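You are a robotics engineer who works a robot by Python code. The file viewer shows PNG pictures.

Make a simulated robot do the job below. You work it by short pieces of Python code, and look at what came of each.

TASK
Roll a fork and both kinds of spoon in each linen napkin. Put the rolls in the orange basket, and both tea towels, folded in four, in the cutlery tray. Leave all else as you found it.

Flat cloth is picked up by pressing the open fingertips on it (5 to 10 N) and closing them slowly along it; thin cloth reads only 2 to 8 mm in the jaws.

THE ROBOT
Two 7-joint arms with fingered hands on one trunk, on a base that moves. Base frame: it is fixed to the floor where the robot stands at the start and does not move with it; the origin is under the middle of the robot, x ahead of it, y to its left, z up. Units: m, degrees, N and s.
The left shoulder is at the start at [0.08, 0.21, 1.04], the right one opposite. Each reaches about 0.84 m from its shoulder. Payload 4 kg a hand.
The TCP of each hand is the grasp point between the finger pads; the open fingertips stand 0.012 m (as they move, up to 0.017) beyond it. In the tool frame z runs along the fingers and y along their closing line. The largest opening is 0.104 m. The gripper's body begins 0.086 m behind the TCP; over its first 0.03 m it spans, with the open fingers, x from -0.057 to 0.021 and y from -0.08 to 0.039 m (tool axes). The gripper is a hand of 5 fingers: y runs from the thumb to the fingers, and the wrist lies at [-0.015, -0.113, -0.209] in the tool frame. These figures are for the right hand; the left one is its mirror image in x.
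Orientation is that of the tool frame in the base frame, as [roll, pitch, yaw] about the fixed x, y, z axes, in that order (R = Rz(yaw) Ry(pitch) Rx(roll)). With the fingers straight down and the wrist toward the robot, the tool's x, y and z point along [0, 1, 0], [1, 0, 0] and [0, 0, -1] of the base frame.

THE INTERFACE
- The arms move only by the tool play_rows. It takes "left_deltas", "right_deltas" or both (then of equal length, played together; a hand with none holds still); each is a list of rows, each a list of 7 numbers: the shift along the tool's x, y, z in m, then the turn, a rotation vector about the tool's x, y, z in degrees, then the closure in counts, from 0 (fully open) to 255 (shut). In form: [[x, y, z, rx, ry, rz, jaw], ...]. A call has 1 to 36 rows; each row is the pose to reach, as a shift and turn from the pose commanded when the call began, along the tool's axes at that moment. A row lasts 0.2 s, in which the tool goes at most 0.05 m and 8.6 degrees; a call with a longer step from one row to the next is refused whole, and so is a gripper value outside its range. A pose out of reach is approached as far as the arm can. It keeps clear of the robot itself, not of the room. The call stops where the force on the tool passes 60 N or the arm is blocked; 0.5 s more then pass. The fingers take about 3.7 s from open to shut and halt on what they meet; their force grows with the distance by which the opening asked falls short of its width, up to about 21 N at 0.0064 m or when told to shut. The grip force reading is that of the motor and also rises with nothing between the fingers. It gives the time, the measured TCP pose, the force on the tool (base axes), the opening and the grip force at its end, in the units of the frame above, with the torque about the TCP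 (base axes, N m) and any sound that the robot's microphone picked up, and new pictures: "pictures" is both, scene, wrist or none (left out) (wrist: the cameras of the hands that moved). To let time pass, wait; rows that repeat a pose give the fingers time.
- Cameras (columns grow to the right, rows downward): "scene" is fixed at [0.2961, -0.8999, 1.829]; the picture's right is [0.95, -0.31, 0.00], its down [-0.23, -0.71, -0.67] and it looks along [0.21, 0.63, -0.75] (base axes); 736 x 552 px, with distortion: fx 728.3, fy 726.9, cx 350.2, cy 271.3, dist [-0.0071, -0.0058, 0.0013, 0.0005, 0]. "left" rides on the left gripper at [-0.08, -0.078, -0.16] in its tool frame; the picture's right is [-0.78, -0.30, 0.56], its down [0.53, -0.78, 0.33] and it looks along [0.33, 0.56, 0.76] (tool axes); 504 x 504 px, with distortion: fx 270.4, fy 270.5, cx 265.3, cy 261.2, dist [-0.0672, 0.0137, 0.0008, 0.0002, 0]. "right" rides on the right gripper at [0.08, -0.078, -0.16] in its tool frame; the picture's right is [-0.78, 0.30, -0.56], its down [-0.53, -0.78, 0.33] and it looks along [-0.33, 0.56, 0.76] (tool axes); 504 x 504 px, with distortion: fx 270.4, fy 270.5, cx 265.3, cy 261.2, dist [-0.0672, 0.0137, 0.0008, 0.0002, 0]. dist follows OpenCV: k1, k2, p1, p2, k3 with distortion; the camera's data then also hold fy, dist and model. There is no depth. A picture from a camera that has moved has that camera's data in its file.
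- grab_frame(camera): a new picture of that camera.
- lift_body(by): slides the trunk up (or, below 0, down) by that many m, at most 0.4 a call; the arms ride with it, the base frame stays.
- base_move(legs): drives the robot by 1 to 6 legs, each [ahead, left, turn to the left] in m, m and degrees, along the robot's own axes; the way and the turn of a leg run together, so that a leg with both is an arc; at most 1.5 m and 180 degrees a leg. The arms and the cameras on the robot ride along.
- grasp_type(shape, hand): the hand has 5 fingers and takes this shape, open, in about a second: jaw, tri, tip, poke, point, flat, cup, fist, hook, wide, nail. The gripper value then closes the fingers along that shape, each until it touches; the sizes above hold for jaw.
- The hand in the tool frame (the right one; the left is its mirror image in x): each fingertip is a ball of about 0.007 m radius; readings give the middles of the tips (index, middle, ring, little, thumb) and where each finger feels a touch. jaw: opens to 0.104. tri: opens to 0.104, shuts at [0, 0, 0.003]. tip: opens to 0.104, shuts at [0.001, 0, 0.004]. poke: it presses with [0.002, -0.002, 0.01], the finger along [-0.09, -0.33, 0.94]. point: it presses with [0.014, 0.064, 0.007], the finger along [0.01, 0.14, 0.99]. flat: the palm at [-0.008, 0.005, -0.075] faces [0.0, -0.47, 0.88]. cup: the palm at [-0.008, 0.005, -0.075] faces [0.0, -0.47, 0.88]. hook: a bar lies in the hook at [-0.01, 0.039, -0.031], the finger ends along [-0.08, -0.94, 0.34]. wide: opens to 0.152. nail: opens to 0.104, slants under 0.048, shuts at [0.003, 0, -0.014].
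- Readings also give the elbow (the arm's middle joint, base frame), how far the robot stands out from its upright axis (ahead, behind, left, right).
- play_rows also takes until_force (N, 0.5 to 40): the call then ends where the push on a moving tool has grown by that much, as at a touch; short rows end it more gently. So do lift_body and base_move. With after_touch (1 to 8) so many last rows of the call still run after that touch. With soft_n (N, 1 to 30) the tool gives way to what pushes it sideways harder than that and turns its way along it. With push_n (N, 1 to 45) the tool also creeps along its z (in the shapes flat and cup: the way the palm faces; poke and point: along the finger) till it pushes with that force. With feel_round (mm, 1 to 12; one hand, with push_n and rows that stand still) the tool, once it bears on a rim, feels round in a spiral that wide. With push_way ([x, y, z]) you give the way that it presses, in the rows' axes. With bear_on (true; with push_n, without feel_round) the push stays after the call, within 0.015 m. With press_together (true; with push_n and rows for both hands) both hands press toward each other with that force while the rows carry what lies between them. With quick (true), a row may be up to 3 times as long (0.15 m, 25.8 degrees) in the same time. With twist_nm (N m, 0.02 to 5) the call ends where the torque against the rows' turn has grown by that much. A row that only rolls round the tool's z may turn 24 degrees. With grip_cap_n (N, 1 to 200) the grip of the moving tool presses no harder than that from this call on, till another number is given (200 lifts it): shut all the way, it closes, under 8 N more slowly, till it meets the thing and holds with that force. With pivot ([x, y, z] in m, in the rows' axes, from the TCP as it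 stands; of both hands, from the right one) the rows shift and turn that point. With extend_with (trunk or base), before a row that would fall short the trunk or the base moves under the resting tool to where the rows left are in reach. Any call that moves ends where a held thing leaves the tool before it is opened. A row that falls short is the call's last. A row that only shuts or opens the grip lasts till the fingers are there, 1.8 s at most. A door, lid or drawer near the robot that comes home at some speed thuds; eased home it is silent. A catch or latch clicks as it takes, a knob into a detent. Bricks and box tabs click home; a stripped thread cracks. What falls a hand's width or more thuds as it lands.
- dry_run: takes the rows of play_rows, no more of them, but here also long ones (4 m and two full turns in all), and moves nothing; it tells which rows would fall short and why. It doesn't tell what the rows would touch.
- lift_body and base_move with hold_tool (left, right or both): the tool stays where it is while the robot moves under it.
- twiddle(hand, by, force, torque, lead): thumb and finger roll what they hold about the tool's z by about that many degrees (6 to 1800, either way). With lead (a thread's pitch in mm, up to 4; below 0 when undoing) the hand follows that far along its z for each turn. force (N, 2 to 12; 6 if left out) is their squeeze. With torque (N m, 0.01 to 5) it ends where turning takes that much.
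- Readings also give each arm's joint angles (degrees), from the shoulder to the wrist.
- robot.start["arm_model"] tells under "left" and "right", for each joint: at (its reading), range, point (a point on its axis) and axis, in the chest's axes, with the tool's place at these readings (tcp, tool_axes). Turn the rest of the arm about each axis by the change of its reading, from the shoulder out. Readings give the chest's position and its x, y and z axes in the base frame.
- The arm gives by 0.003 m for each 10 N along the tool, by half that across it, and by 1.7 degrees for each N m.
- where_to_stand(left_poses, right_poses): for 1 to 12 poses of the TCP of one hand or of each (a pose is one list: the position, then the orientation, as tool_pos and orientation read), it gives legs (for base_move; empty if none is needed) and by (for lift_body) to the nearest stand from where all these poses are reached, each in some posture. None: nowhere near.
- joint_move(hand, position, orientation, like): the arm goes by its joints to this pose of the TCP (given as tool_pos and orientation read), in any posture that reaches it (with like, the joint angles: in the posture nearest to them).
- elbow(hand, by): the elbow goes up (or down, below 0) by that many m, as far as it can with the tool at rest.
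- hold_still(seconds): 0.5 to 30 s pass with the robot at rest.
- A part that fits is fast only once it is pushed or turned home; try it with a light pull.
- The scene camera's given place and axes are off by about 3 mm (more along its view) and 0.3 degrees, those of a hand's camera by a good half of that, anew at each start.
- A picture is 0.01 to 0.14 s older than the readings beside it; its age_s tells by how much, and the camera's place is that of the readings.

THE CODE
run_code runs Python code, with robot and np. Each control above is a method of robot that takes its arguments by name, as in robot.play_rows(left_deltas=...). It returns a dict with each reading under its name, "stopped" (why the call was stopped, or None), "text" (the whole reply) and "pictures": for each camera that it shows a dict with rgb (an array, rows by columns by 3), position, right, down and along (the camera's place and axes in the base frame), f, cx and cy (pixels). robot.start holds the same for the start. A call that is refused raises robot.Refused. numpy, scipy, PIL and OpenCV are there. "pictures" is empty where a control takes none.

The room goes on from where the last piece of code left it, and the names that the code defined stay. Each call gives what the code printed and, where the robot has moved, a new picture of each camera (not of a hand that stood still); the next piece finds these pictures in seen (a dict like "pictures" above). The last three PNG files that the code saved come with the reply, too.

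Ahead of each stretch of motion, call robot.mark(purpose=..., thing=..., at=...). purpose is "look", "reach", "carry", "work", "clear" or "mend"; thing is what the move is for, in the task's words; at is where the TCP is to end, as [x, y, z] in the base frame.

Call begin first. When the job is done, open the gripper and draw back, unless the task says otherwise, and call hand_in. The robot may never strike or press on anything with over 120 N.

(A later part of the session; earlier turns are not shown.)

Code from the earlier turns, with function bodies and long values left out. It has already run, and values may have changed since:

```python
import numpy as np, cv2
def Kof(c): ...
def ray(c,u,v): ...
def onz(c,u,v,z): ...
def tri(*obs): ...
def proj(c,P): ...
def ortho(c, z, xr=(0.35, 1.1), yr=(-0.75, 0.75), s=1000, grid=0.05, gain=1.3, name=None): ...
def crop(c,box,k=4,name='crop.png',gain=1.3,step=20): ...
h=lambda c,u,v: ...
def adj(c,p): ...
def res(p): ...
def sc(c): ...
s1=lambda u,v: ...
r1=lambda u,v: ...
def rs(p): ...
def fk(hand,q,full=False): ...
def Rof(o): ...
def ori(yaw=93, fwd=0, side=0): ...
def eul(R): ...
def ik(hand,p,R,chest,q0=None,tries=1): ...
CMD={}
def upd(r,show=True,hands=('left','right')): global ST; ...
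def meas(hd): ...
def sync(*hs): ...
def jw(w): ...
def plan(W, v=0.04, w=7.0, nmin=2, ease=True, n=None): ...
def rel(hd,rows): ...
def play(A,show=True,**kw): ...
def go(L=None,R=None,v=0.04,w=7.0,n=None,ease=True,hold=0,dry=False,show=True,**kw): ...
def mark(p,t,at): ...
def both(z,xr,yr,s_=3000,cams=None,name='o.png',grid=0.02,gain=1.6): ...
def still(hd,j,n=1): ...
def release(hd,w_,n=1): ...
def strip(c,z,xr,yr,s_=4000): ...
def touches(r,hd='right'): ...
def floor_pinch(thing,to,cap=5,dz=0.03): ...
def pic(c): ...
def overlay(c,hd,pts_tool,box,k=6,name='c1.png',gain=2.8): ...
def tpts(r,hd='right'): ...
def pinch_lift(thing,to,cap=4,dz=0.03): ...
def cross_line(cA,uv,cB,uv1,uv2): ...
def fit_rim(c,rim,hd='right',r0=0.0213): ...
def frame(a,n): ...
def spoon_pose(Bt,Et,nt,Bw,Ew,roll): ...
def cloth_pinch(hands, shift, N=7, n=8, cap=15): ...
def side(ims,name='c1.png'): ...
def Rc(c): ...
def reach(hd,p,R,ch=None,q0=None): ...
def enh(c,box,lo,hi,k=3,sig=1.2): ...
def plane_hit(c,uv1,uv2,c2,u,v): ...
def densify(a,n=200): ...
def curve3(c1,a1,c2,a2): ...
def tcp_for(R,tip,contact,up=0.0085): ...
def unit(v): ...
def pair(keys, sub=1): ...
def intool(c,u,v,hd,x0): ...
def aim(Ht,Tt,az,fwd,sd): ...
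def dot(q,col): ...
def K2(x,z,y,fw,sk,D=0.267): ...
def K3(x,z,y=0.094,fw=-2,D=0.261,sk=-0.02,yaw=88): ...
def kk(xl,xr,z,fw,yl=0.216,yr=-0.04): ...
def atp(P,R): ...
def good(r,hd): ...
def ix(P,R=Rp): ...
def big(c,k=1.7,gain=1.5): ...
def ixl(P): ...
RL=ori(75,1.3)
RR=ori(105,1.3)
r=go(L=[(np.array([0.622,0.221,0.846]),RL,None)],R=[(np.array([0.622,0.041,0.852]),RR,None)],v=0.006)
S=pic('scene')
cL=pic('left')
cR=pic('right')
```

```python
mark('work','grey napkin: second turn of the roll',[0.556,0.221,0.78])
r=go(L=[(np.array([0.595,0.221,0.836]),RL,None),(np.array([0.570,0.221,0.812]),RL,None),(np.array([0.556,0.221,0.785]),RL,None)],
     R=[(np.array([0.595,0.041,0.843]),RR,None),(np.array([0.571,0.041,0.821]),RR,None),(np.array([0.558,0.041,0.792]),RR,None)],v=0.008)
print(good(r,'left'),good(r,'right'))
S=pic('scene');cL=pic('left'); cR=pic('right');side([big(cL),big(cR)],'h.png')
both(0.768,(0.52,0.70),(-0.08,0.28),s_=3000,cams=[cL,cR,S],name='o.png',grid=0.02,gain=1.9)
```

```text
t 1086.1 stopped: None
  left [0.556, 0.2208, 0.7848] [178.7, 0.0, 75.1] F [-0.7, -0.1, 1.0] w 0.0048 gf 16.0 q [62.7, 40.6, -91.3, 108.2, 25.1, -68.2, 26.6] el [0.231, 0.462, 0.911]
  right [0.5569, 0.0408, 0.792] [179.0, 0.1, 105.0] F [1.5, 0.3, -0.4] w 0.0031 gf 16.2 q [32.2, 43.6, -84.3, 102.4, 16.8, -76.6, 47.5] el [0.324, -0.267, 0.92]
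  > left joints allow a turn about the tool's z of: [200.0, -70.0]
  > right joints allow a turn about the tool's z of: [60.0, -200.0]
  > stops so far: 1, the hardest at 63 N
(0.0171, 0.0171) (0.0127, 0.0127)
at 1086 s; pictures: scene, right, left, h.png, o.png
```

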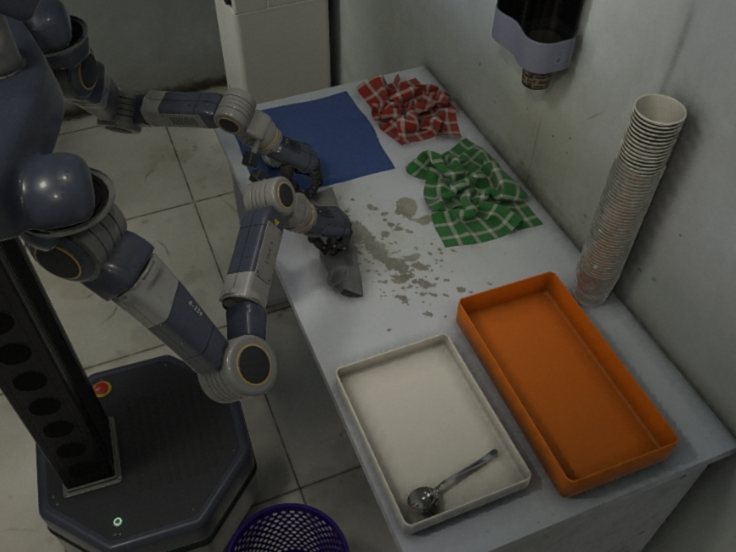

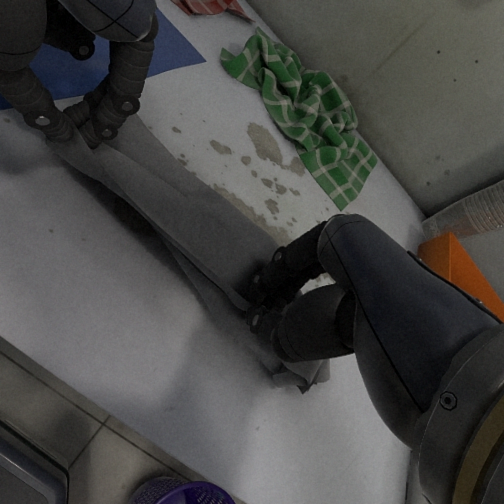

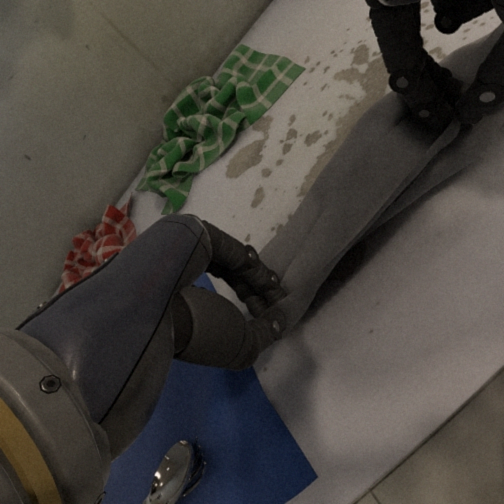

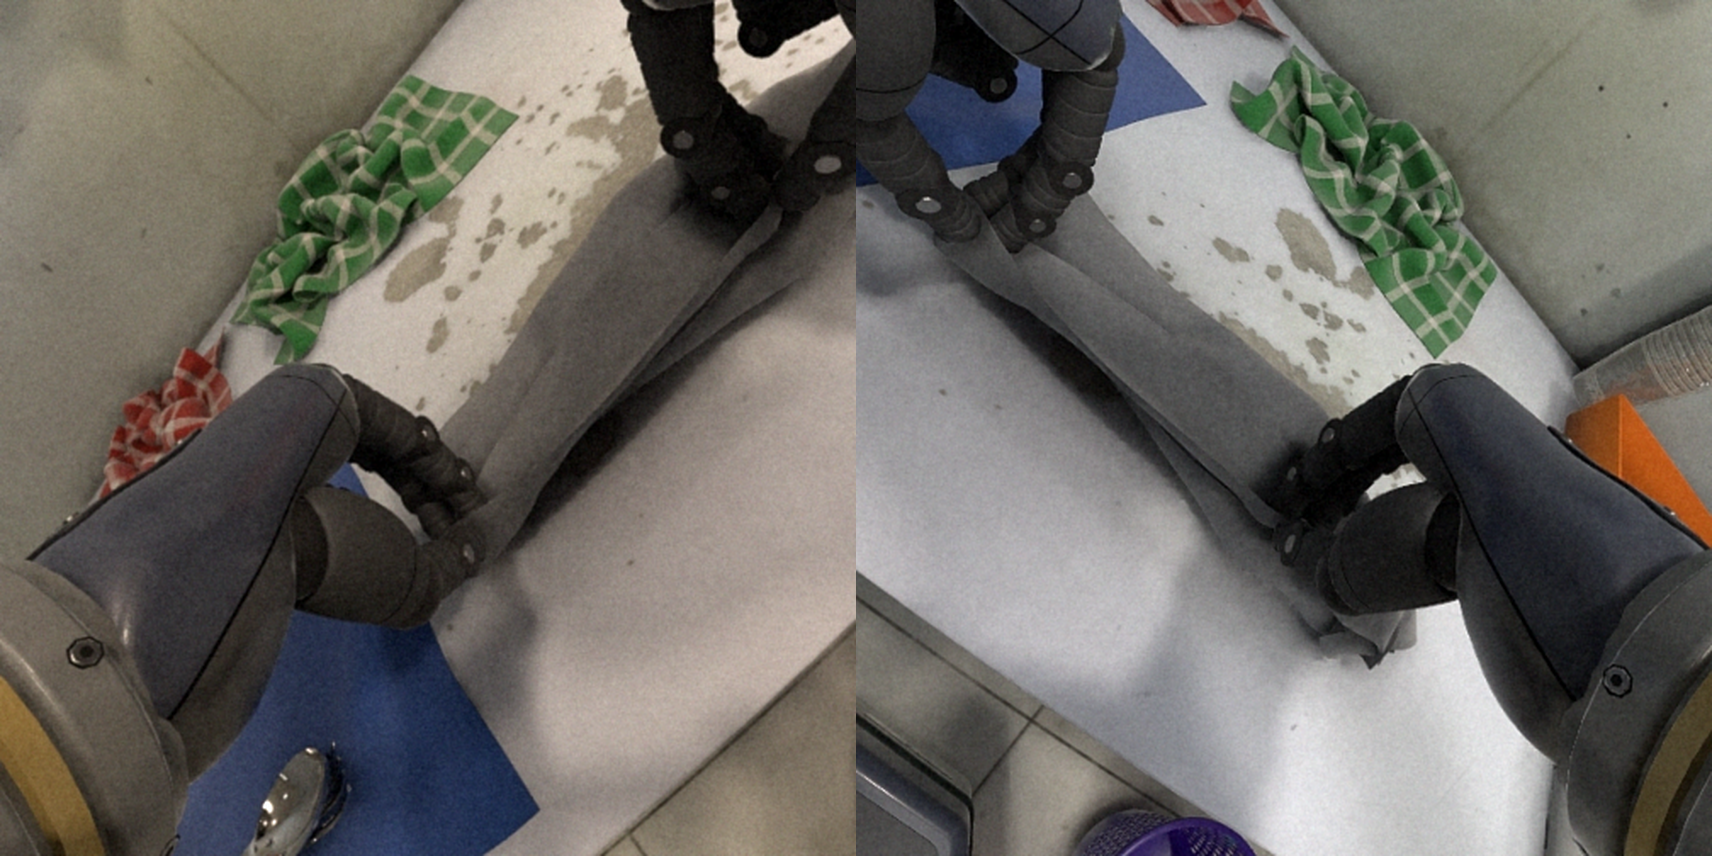

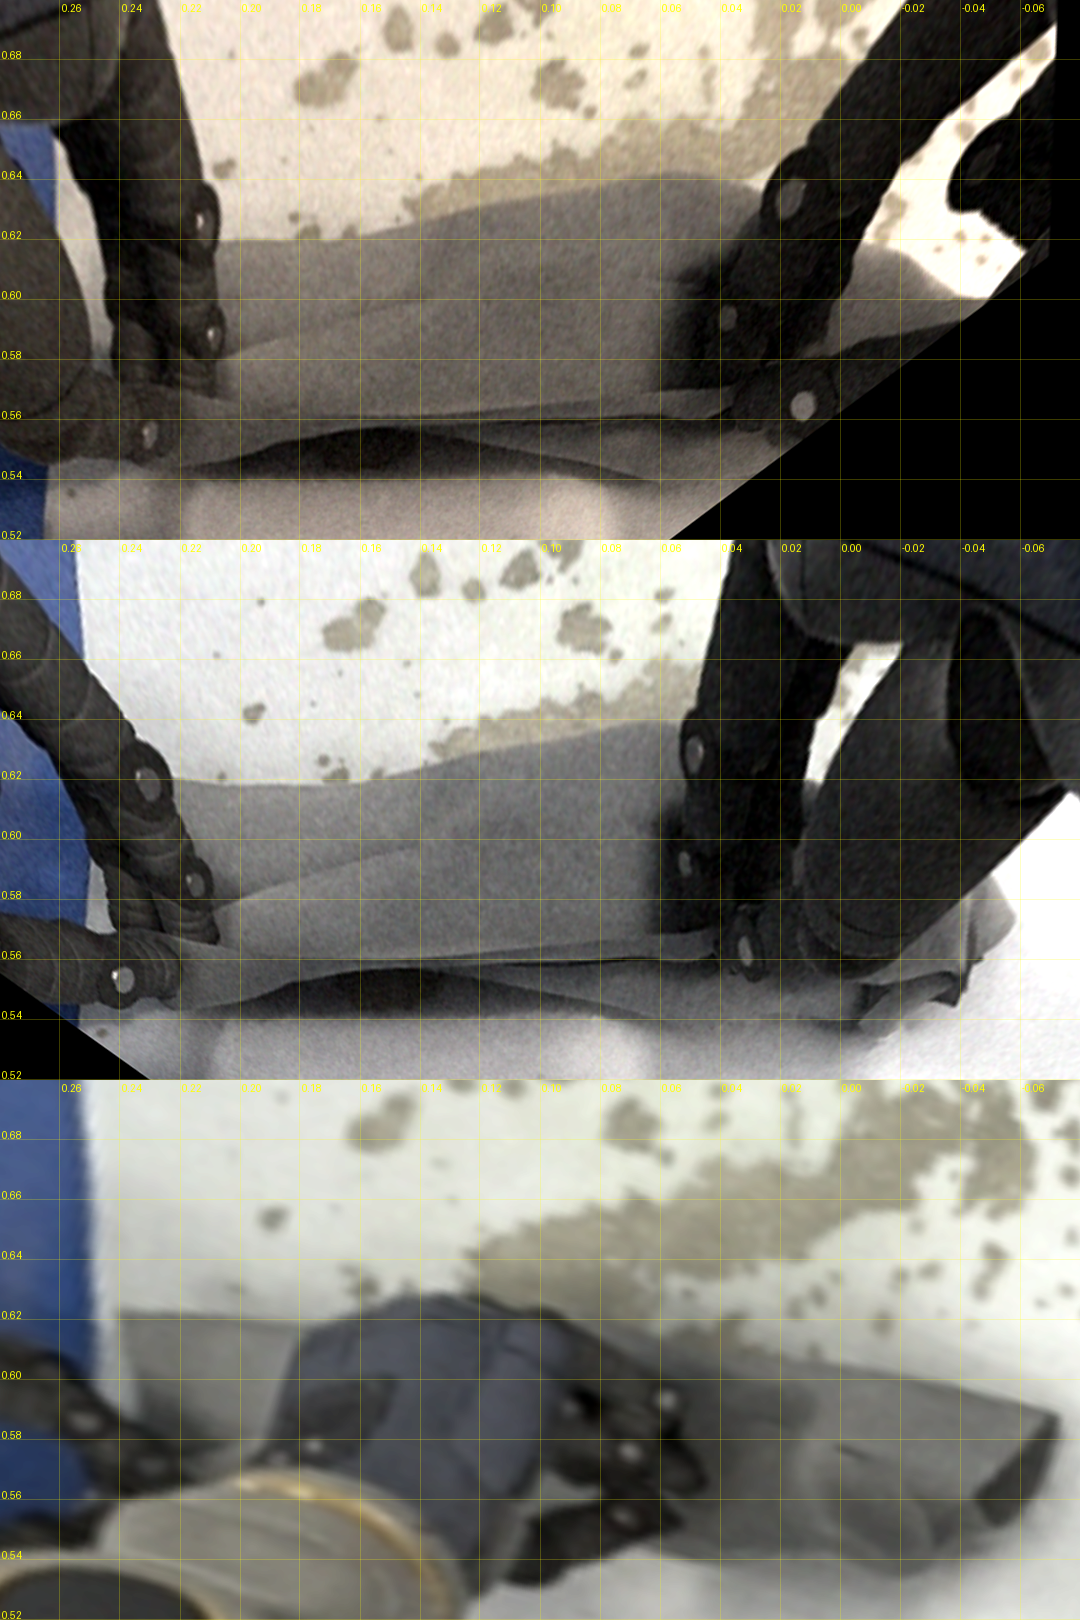

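```python
crop(cR,(20,60,360,420),k=4,name='a.png',gain=2.4,step=20)
crop(cL,(230,20,504,360),k=4,name='b.png',gain=2.4,step=20)
crop(S,(290,170,400,310),k=8,name='c.png',gain=1.9,step=10)
```

```text
at 1086 s; pictures: a.png, b.png, c.png
```

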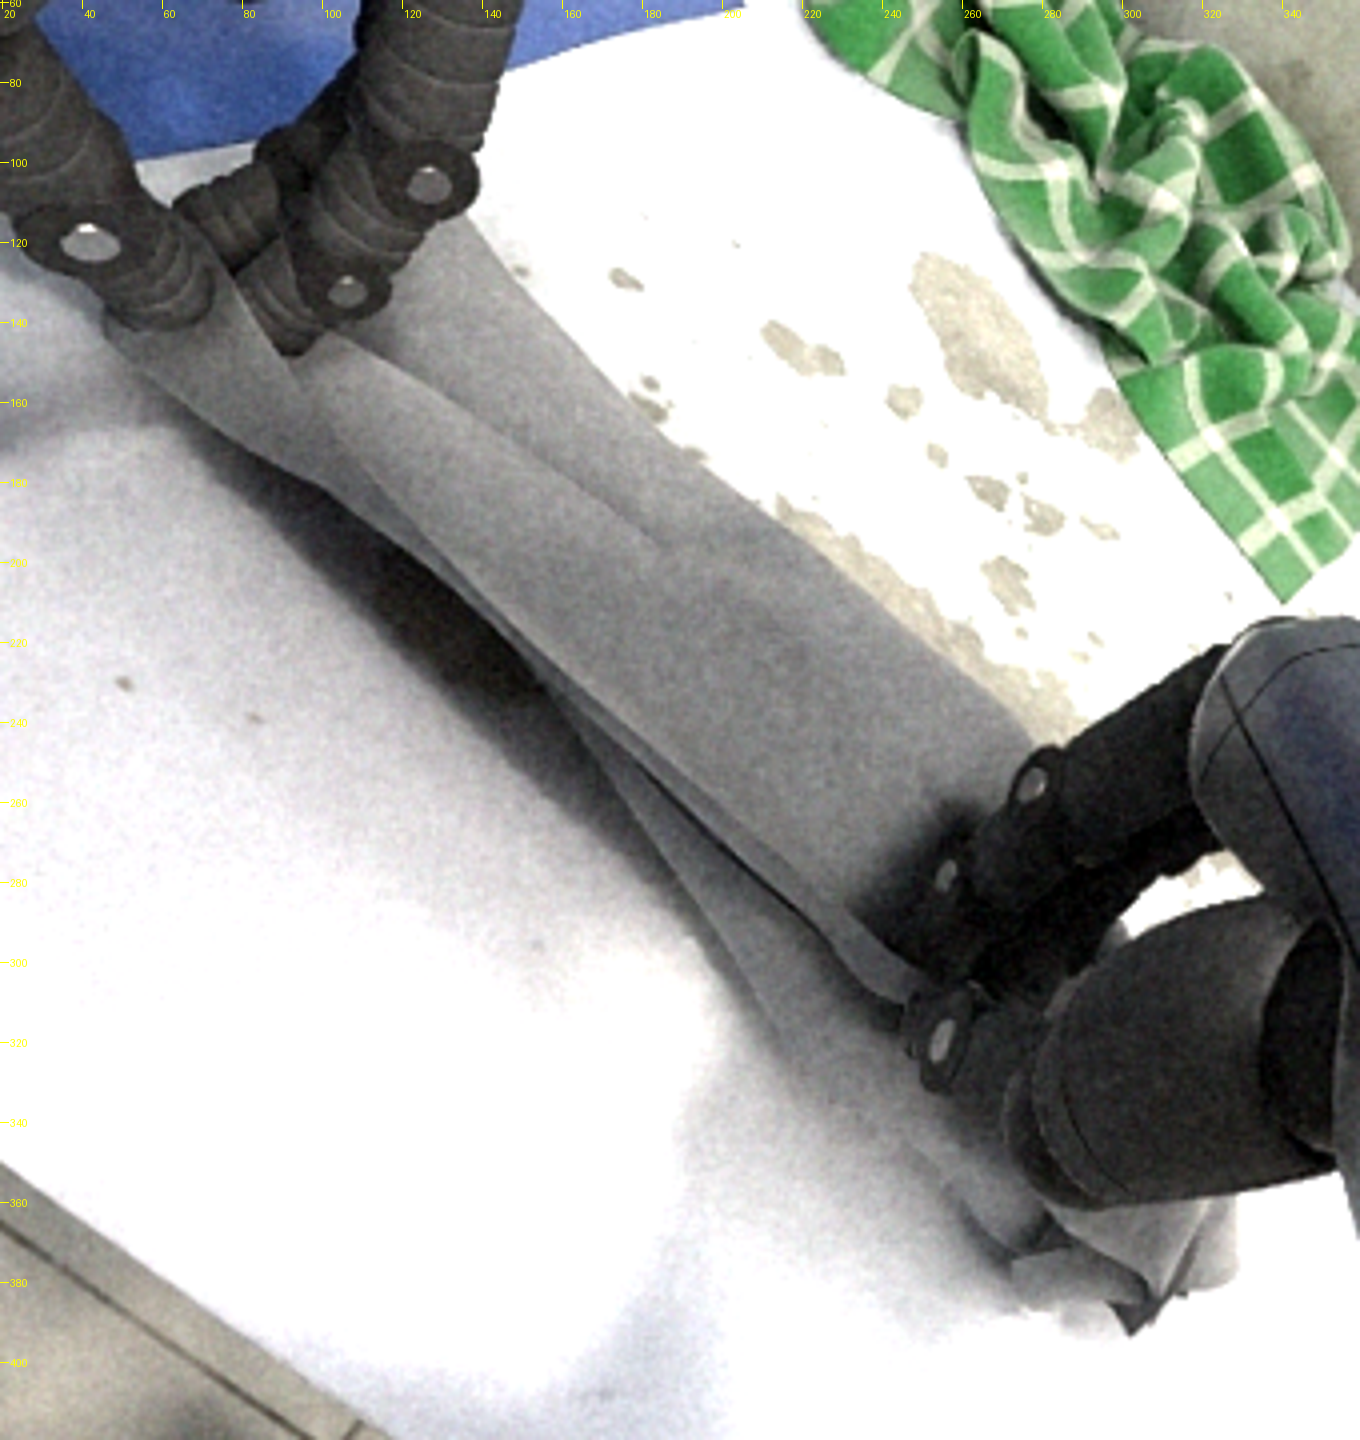

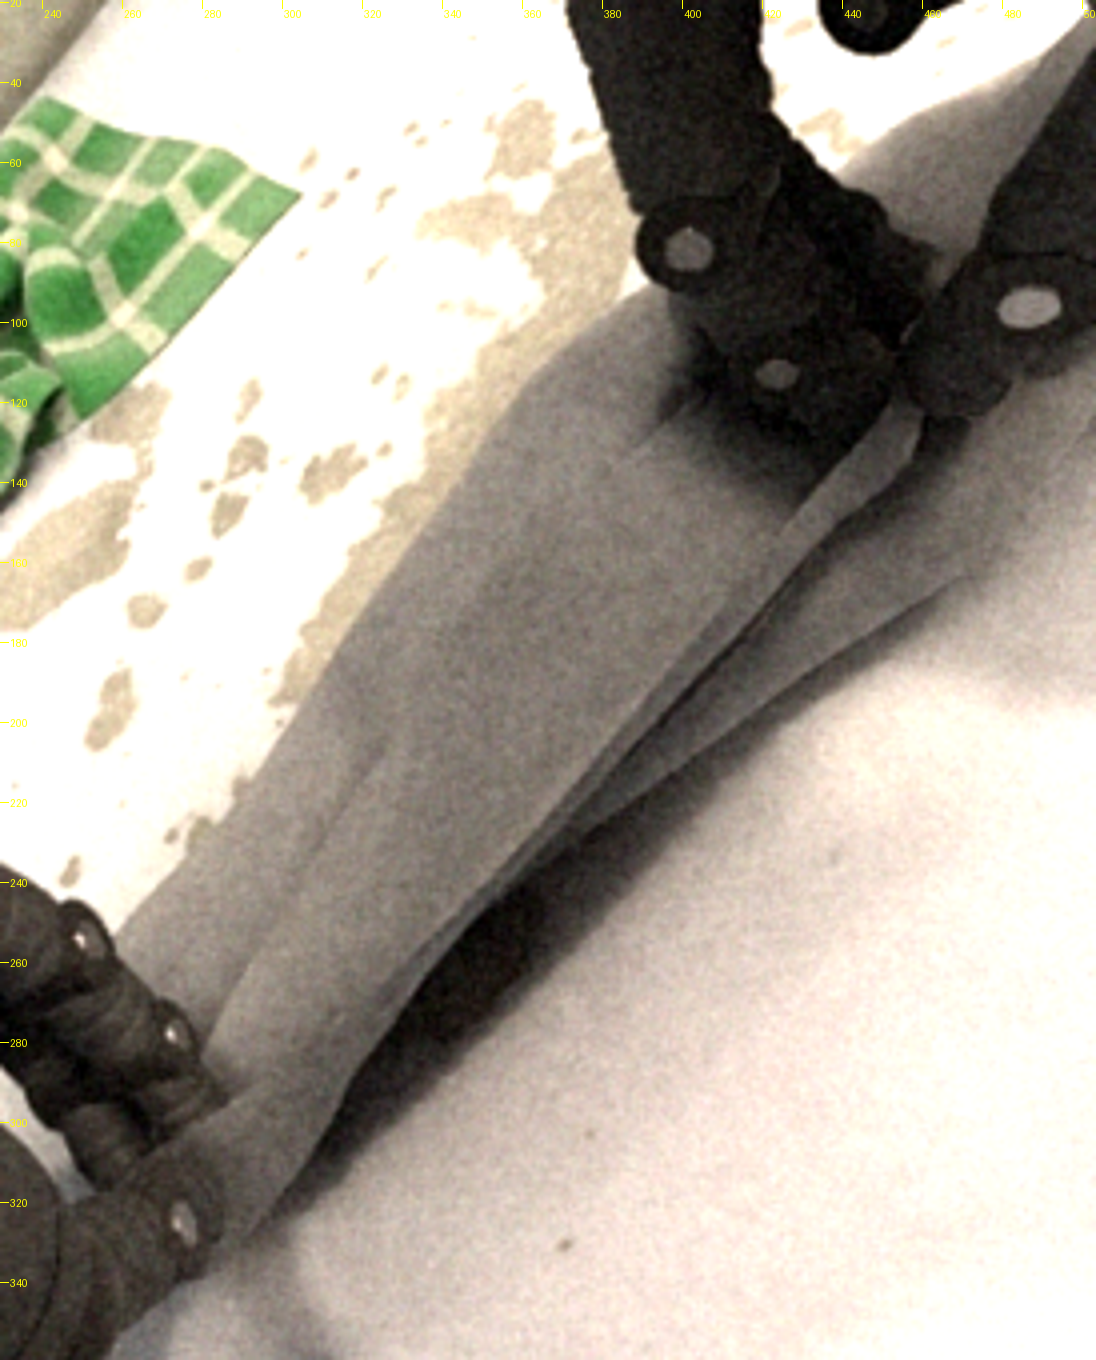

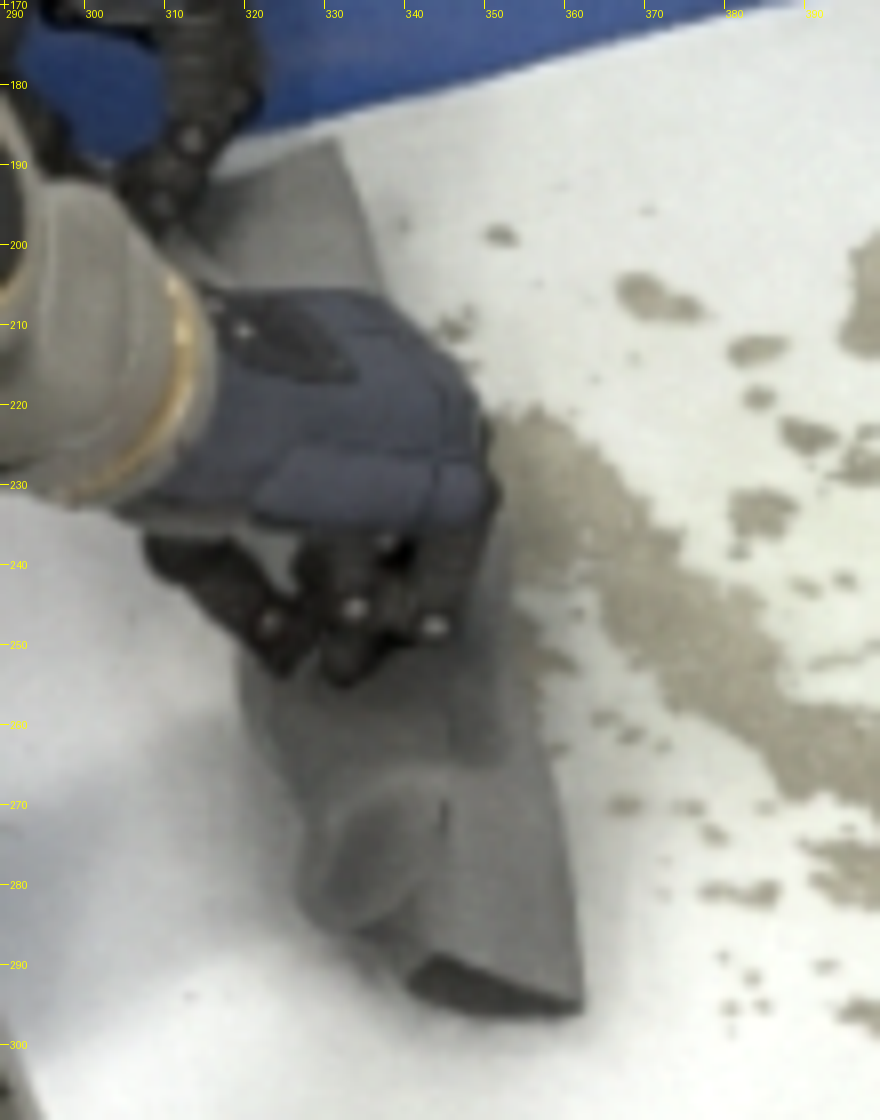

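```python
r=go(L=[(np.array([0.553,0.222,0.771]),RL,None)],R=[(np.array([0.553,0.041,0.789]),RR,None)],v=0.006,show=False)
mark('clear','grey napkin',[0.56,0.23,0.85])
r=play({'left':[(*CMD['left'],jw(0.018))]*2,'right':[(*CMD['right'],jw(0.016))]*2},show=False)
r=go(L=[(np.array([0.545,0.222,0.79]),RL,jw(0.02)),(np.array([0.575,0.245,0.855]),ori(70,1.3),jw(0.046))],
     R=[(np.array([0.543,0.041,0.805]),RR,jw(0.02)),(np.array([0.565,-0.035,0.855]),ori(103,1.3),jw(0.046))],v=0.018)
S=pic('scene');cL=pic('left'); cR=pic('right');side([big(cL),big(cR)],'h.png')
both(0.768,(0.50,0.68),(-0.08,0.28),s_=3000,cams=[cL,cR,S],name='o.png',grid=0.02,gain=1.9)
```

```text
t 1093.2 stopped: None
  left [0.575, 0.245, 0.855] [178.9, 0.0, 70.3] F [-0.3, 0.2, 1.1] w 0.0458 gf 0.1 q [58.7, 51.8, -78.9, 108.7, 42.4, -73.9, 19.5] el [0.264, 0.489, 0.95]
  right [0.5641, -0.0348, 0.8548] [178.4, 0.1, 103.1] F [-0.3, 0.9, -1.5] w 0.044 gf 0.0 q [44.2, 48.3, -78.5, 111.3, 27.3, -82.5, 38.6] el [0.306, -0.309, 0.936]
  > left joints allow a turn about the tool's z of: [190.0, -70.0]
  > right joints allow a turn about the tool's z of: [50.0, -210.0]
  > stops so far: 1, the hardest at 63 N
at 1093 s; pictures: scene, right, left, h.png, o.png
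```

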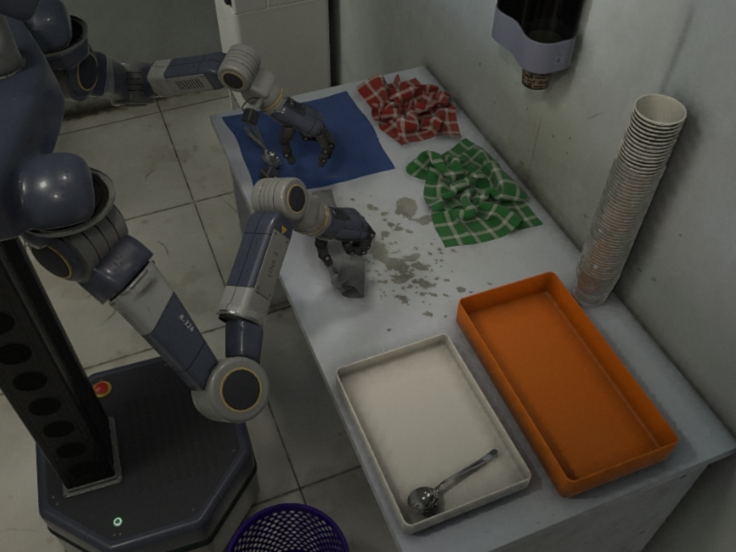

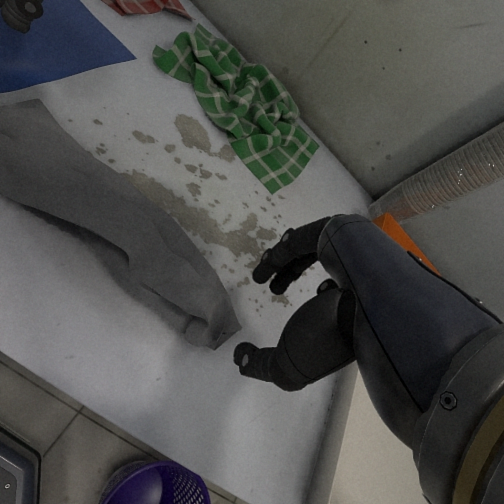

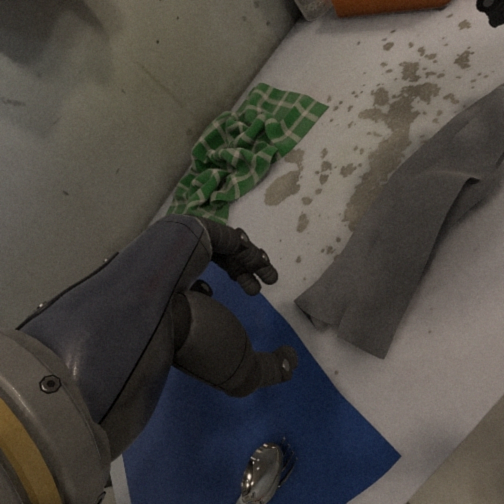

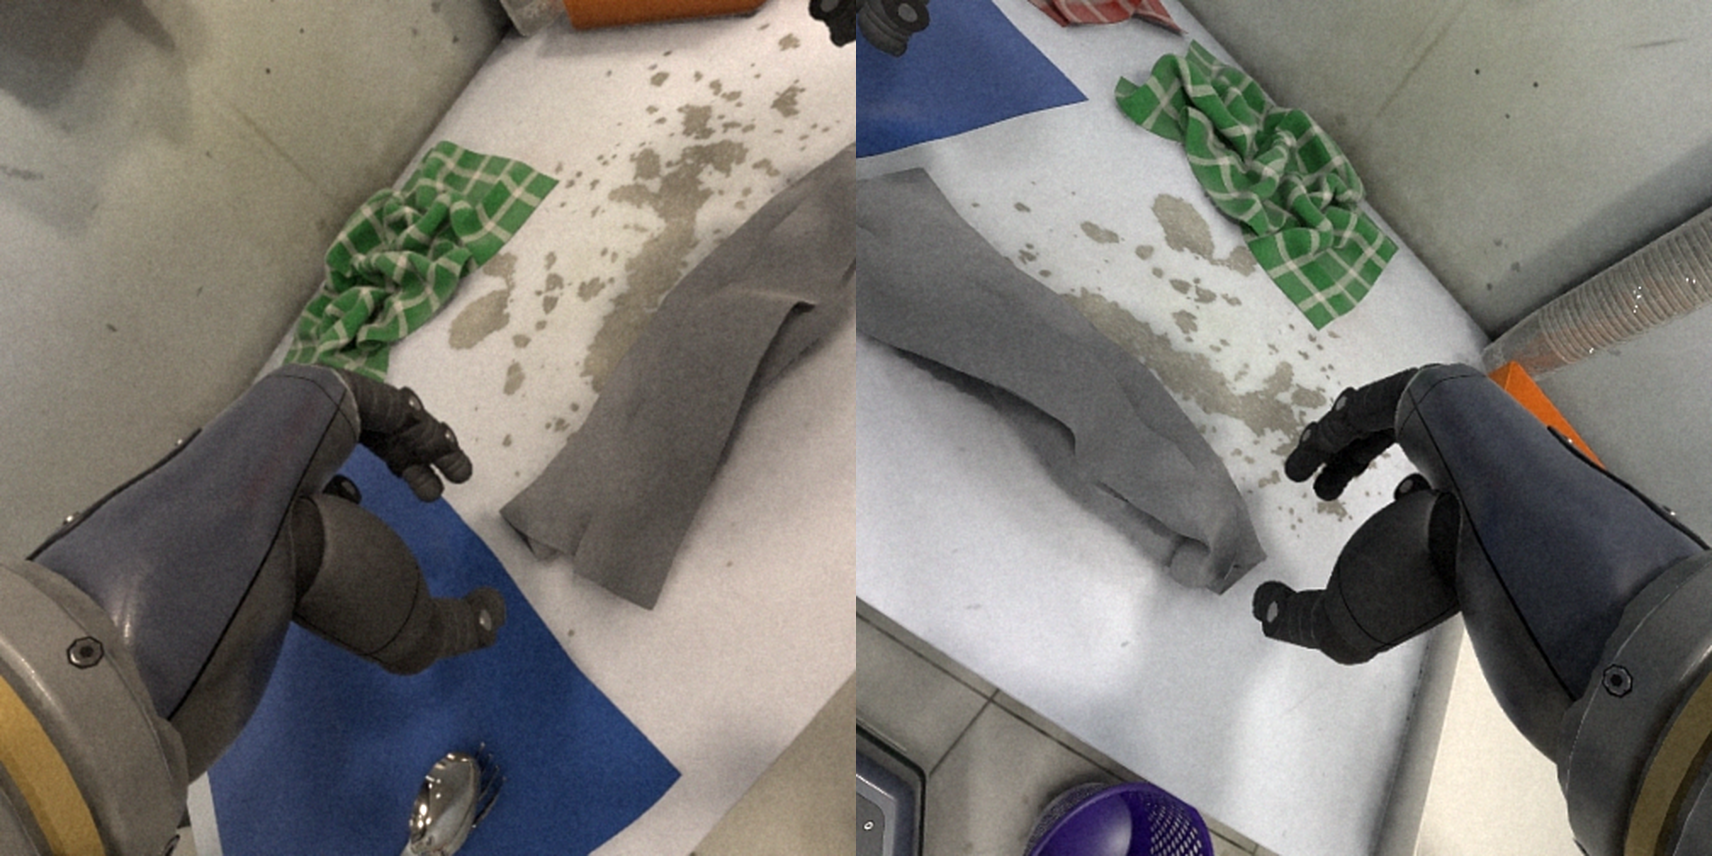

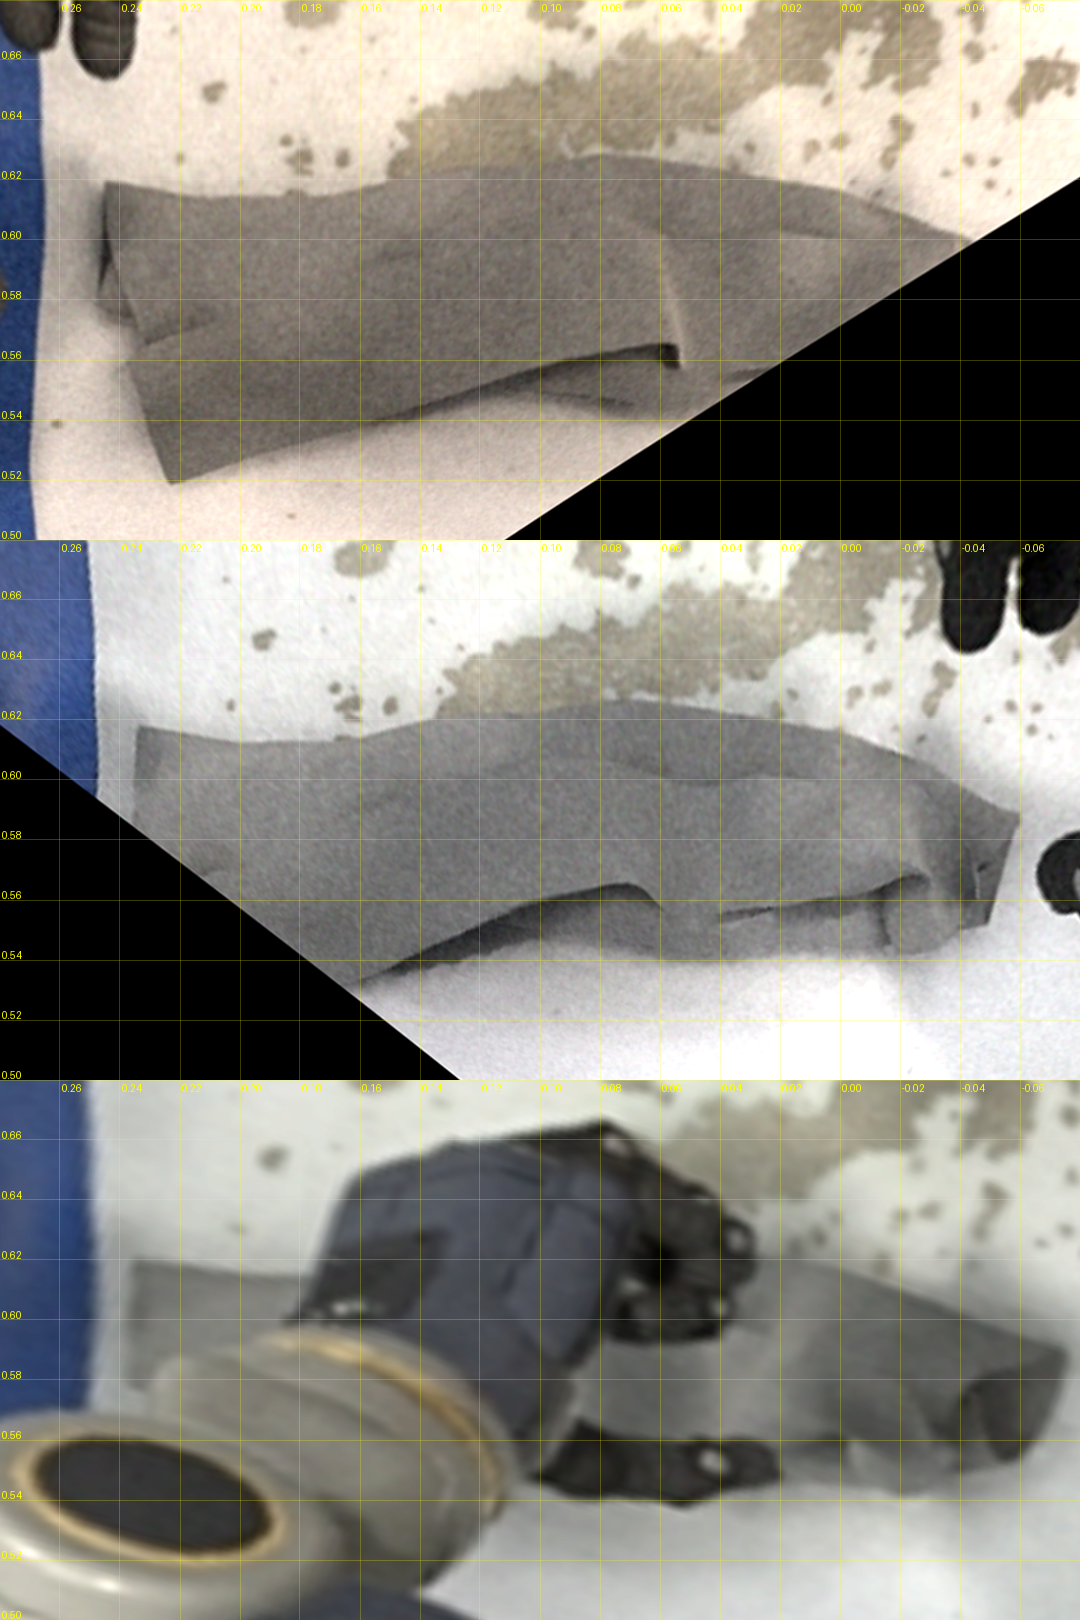

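```python
crop(cR,(0,80,270,370),k=5,name='a.png',gain=2.4,step=20)
crop(cL,(270,70,504,380),k=5,name='b.png',gain=2.3,step=20)
crop(S,(300,230,390,310),k=12,name='c.png',gain=2.0,step=10)
print(cL['position'],cR['position'])
```

```text
[0.4722 0.197  1.0137] [0.4647 0.0252 1.0134]
at 1093 s; pictures: a.png, b.png, c.png
```

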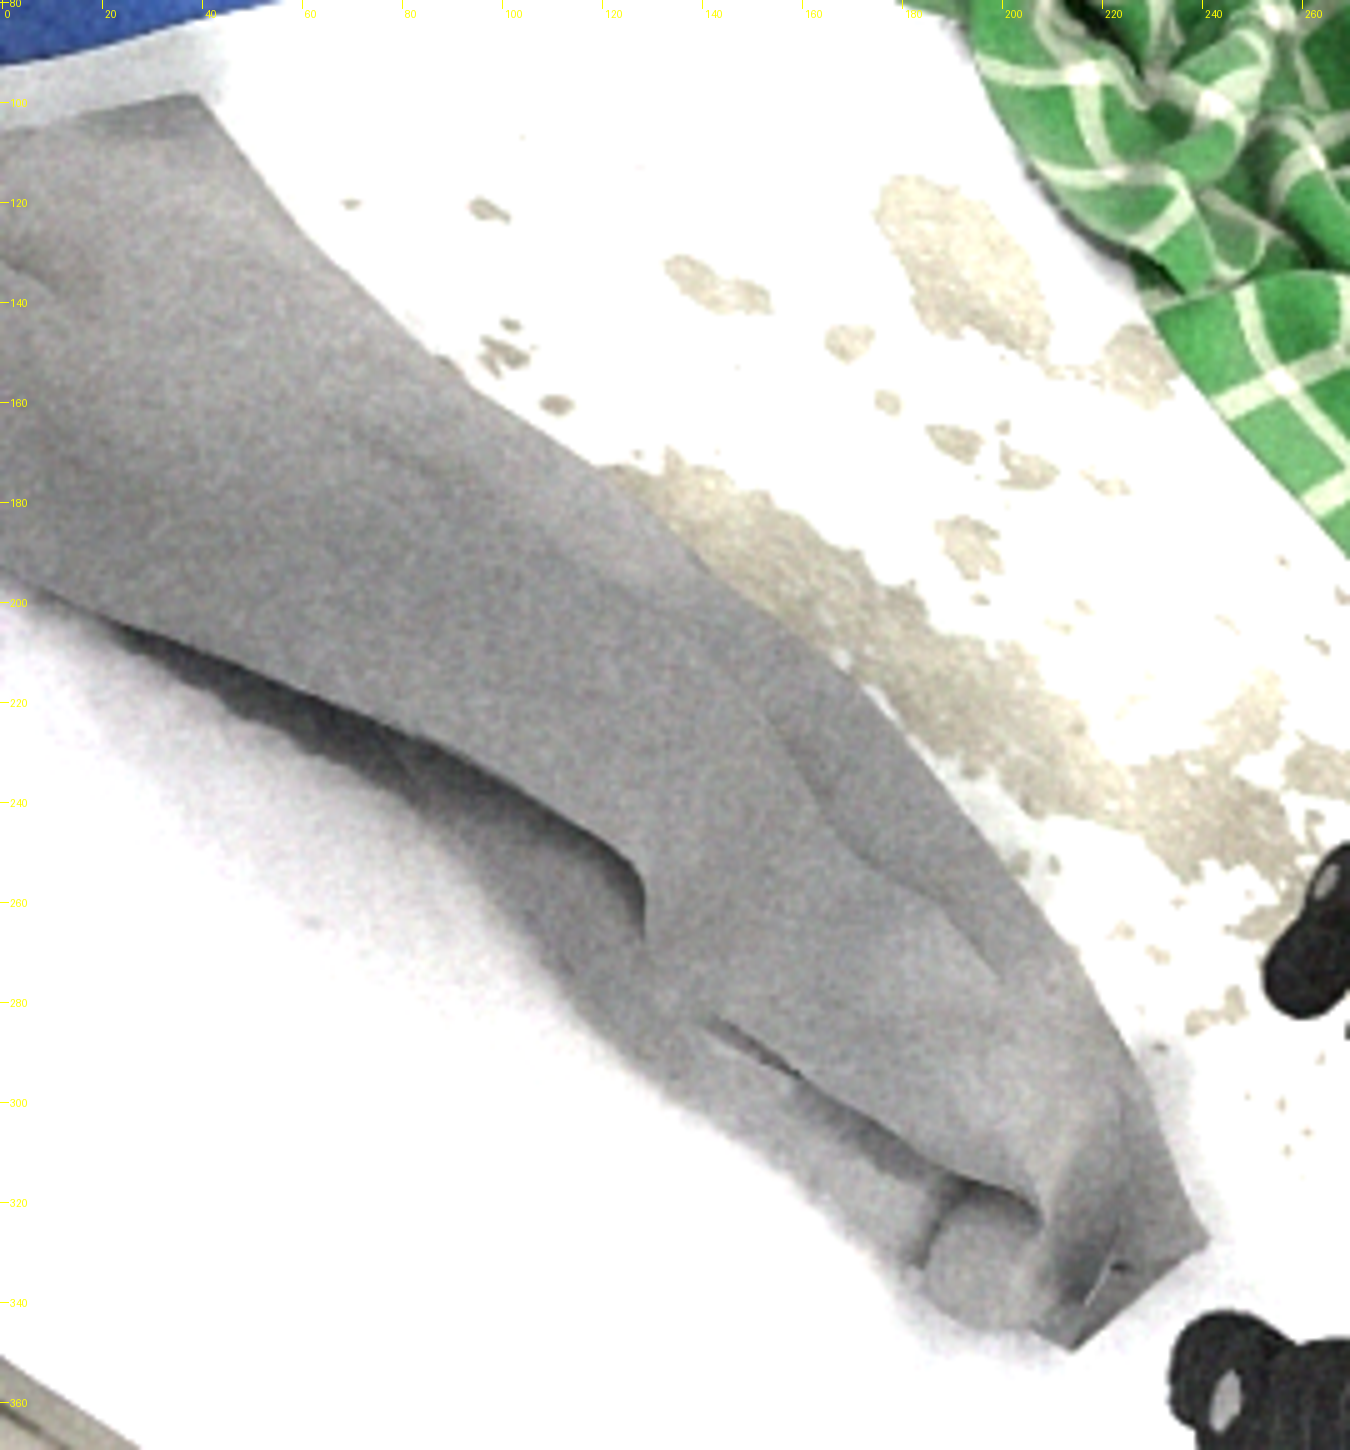

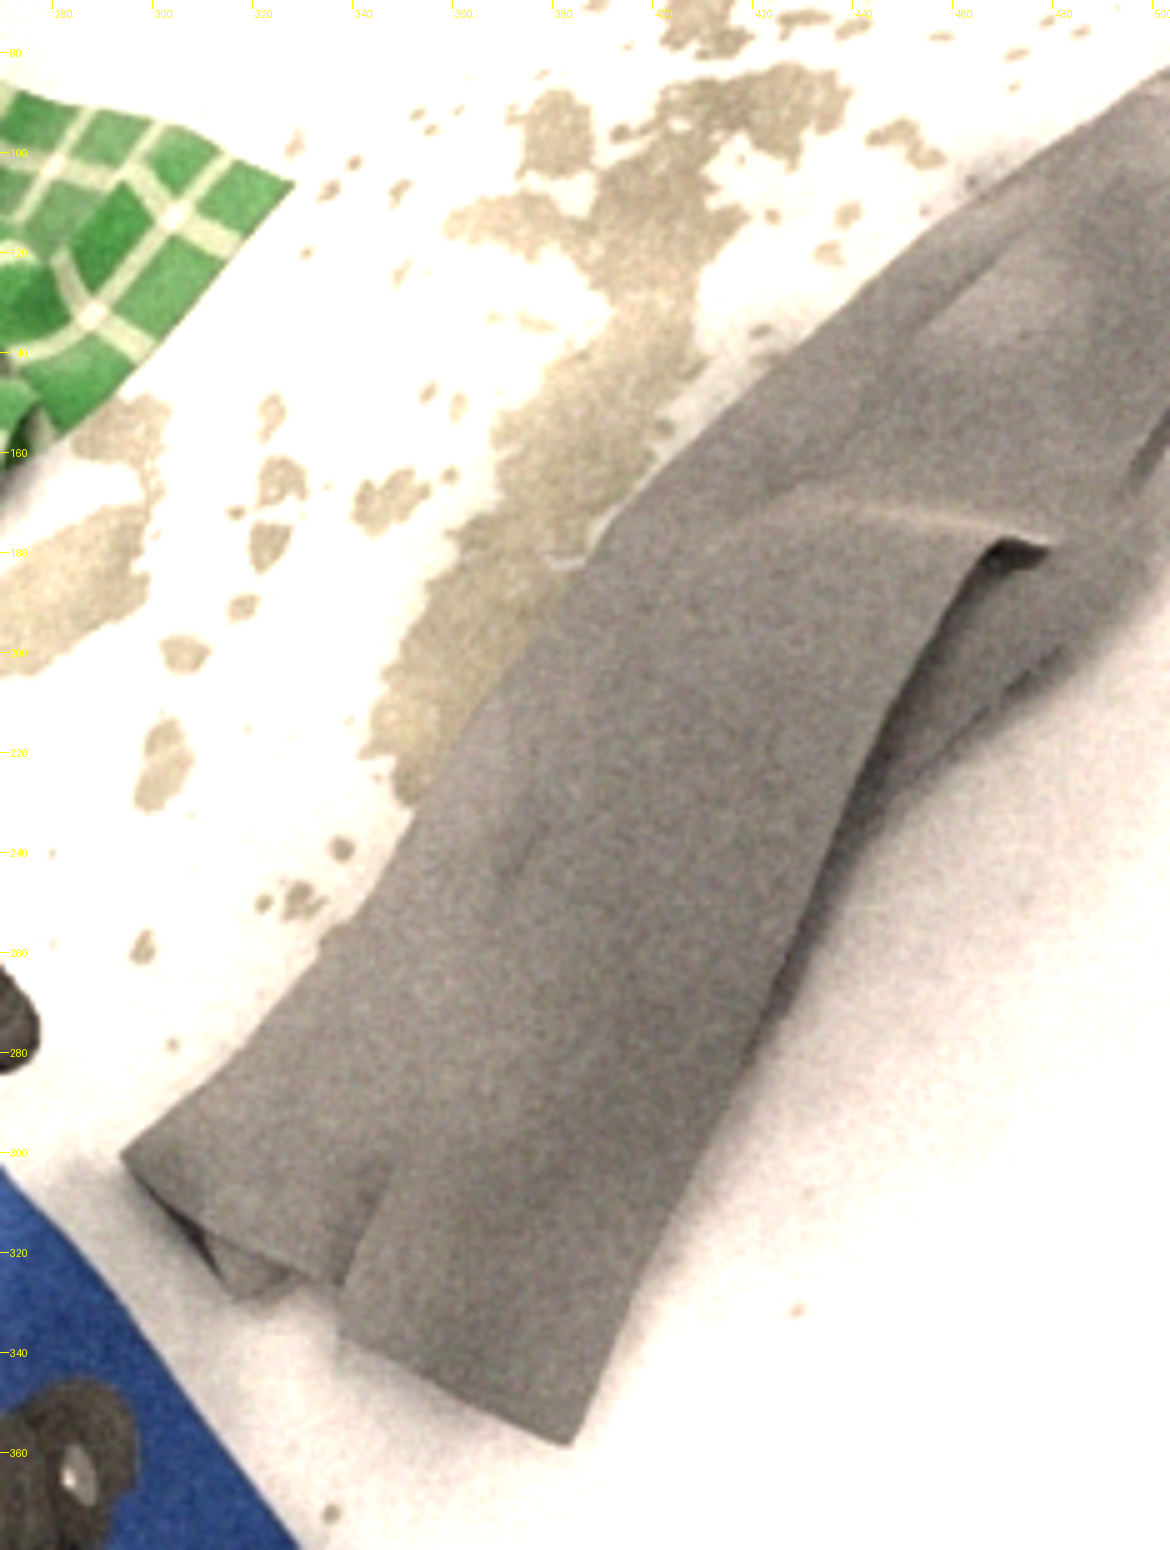

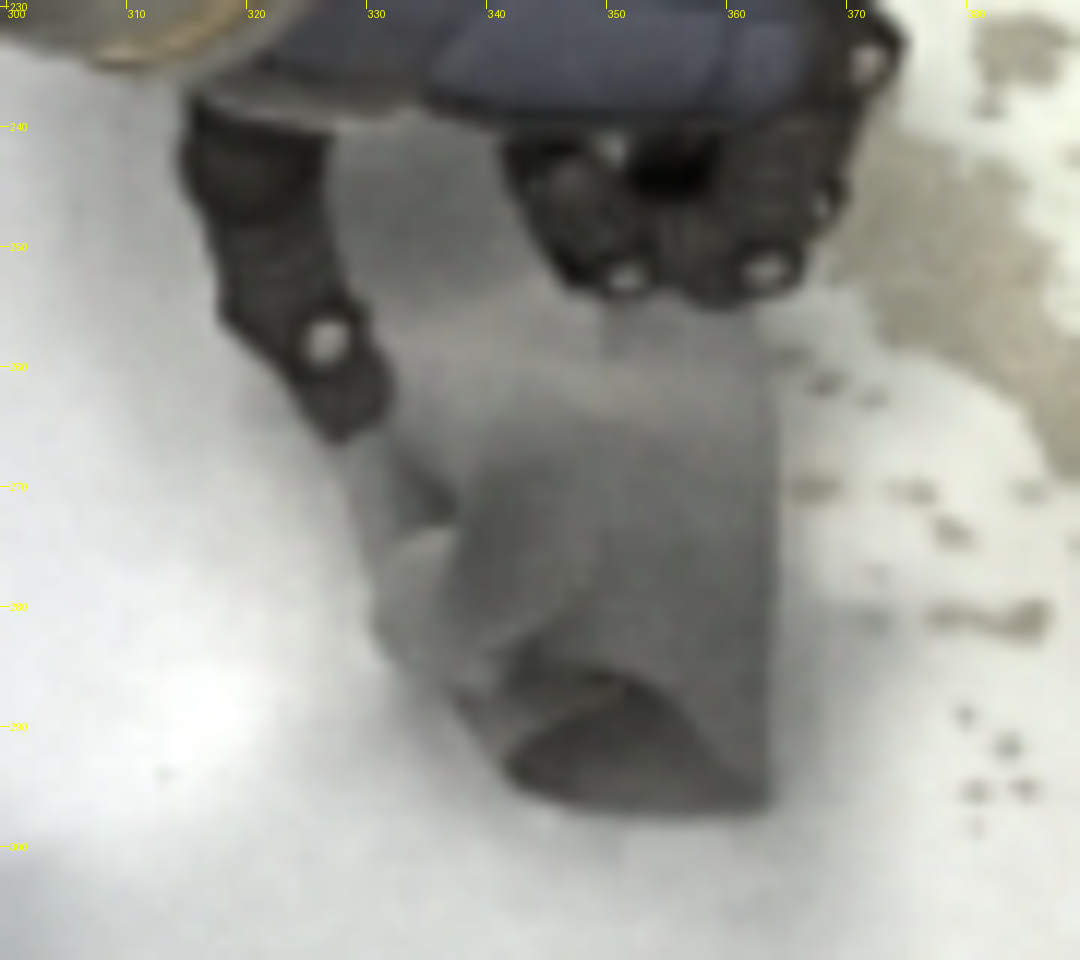

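```python
L0,R0=cL,cR
print('pucker',tri((cR,128.5,257),(cL,470,177)))
print('left far corner',tri((cR,39,98.5),(cL,294,300)))
Rb=ori(62,-10)
FT=np.array([0.0,0.034,0.004])
def ft(P,j=None): return (np.array(P,float)-Rb.apply(FT),Rb,j)
mark('reach','grey napkin: hem',[0.575,0.13,0.80])
r=go(L=[ft([0.607,0.118,0.812],jw(0.054))],v=0.02)
print(r['left_fingertips'])
S=pic('scene');cL=pic('left'); cR=pic('right');side([big(cL,gain=2),big(cR,gain=2)],'h.png')
both(0.778,(0.50,0.68),(-0.08,0.28),s_=3000,cams=[cL,L0,cR],name='o.png',grid=0.02,gain=2.2)
print(cL['position'])
```

```text
pucker (array([0.5585, 0.0634, 0.7832]), [0.0006, 0.0006])
left far corner (array([0.6283, 0.2469, 0.7521]), [0.0004, 0.0004])
t 1095.2 stopped: None
  left [0.5777, 0.1332, 0.8217] [-169.7, -0.2, 61.8] F [-1.4, -0.5, 1.5] w 0.053 gf 0.1 q [31.6, 57.3, -77.3, 93.8, 45.3, -78.7, 26.2] el [0.362, 0.427, 0.972]
  > left joints allow a turn about the tool's z of: [130.0, -150.0]
  > stops so far: 1, the hardest at 63 N
[[-0.0086, 0.0335, 0.004], [0.0082, 0.0343, 0.0041], [0.0252, -0.0071, -0.0548], [0.0366, -0.0076, -0.0626], [-0.0001, -0.0346, 0.0026]]
[0.4979 0.0849 0.9929]
at 1095 s; pictures: scene, left, h.png, o.png
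```

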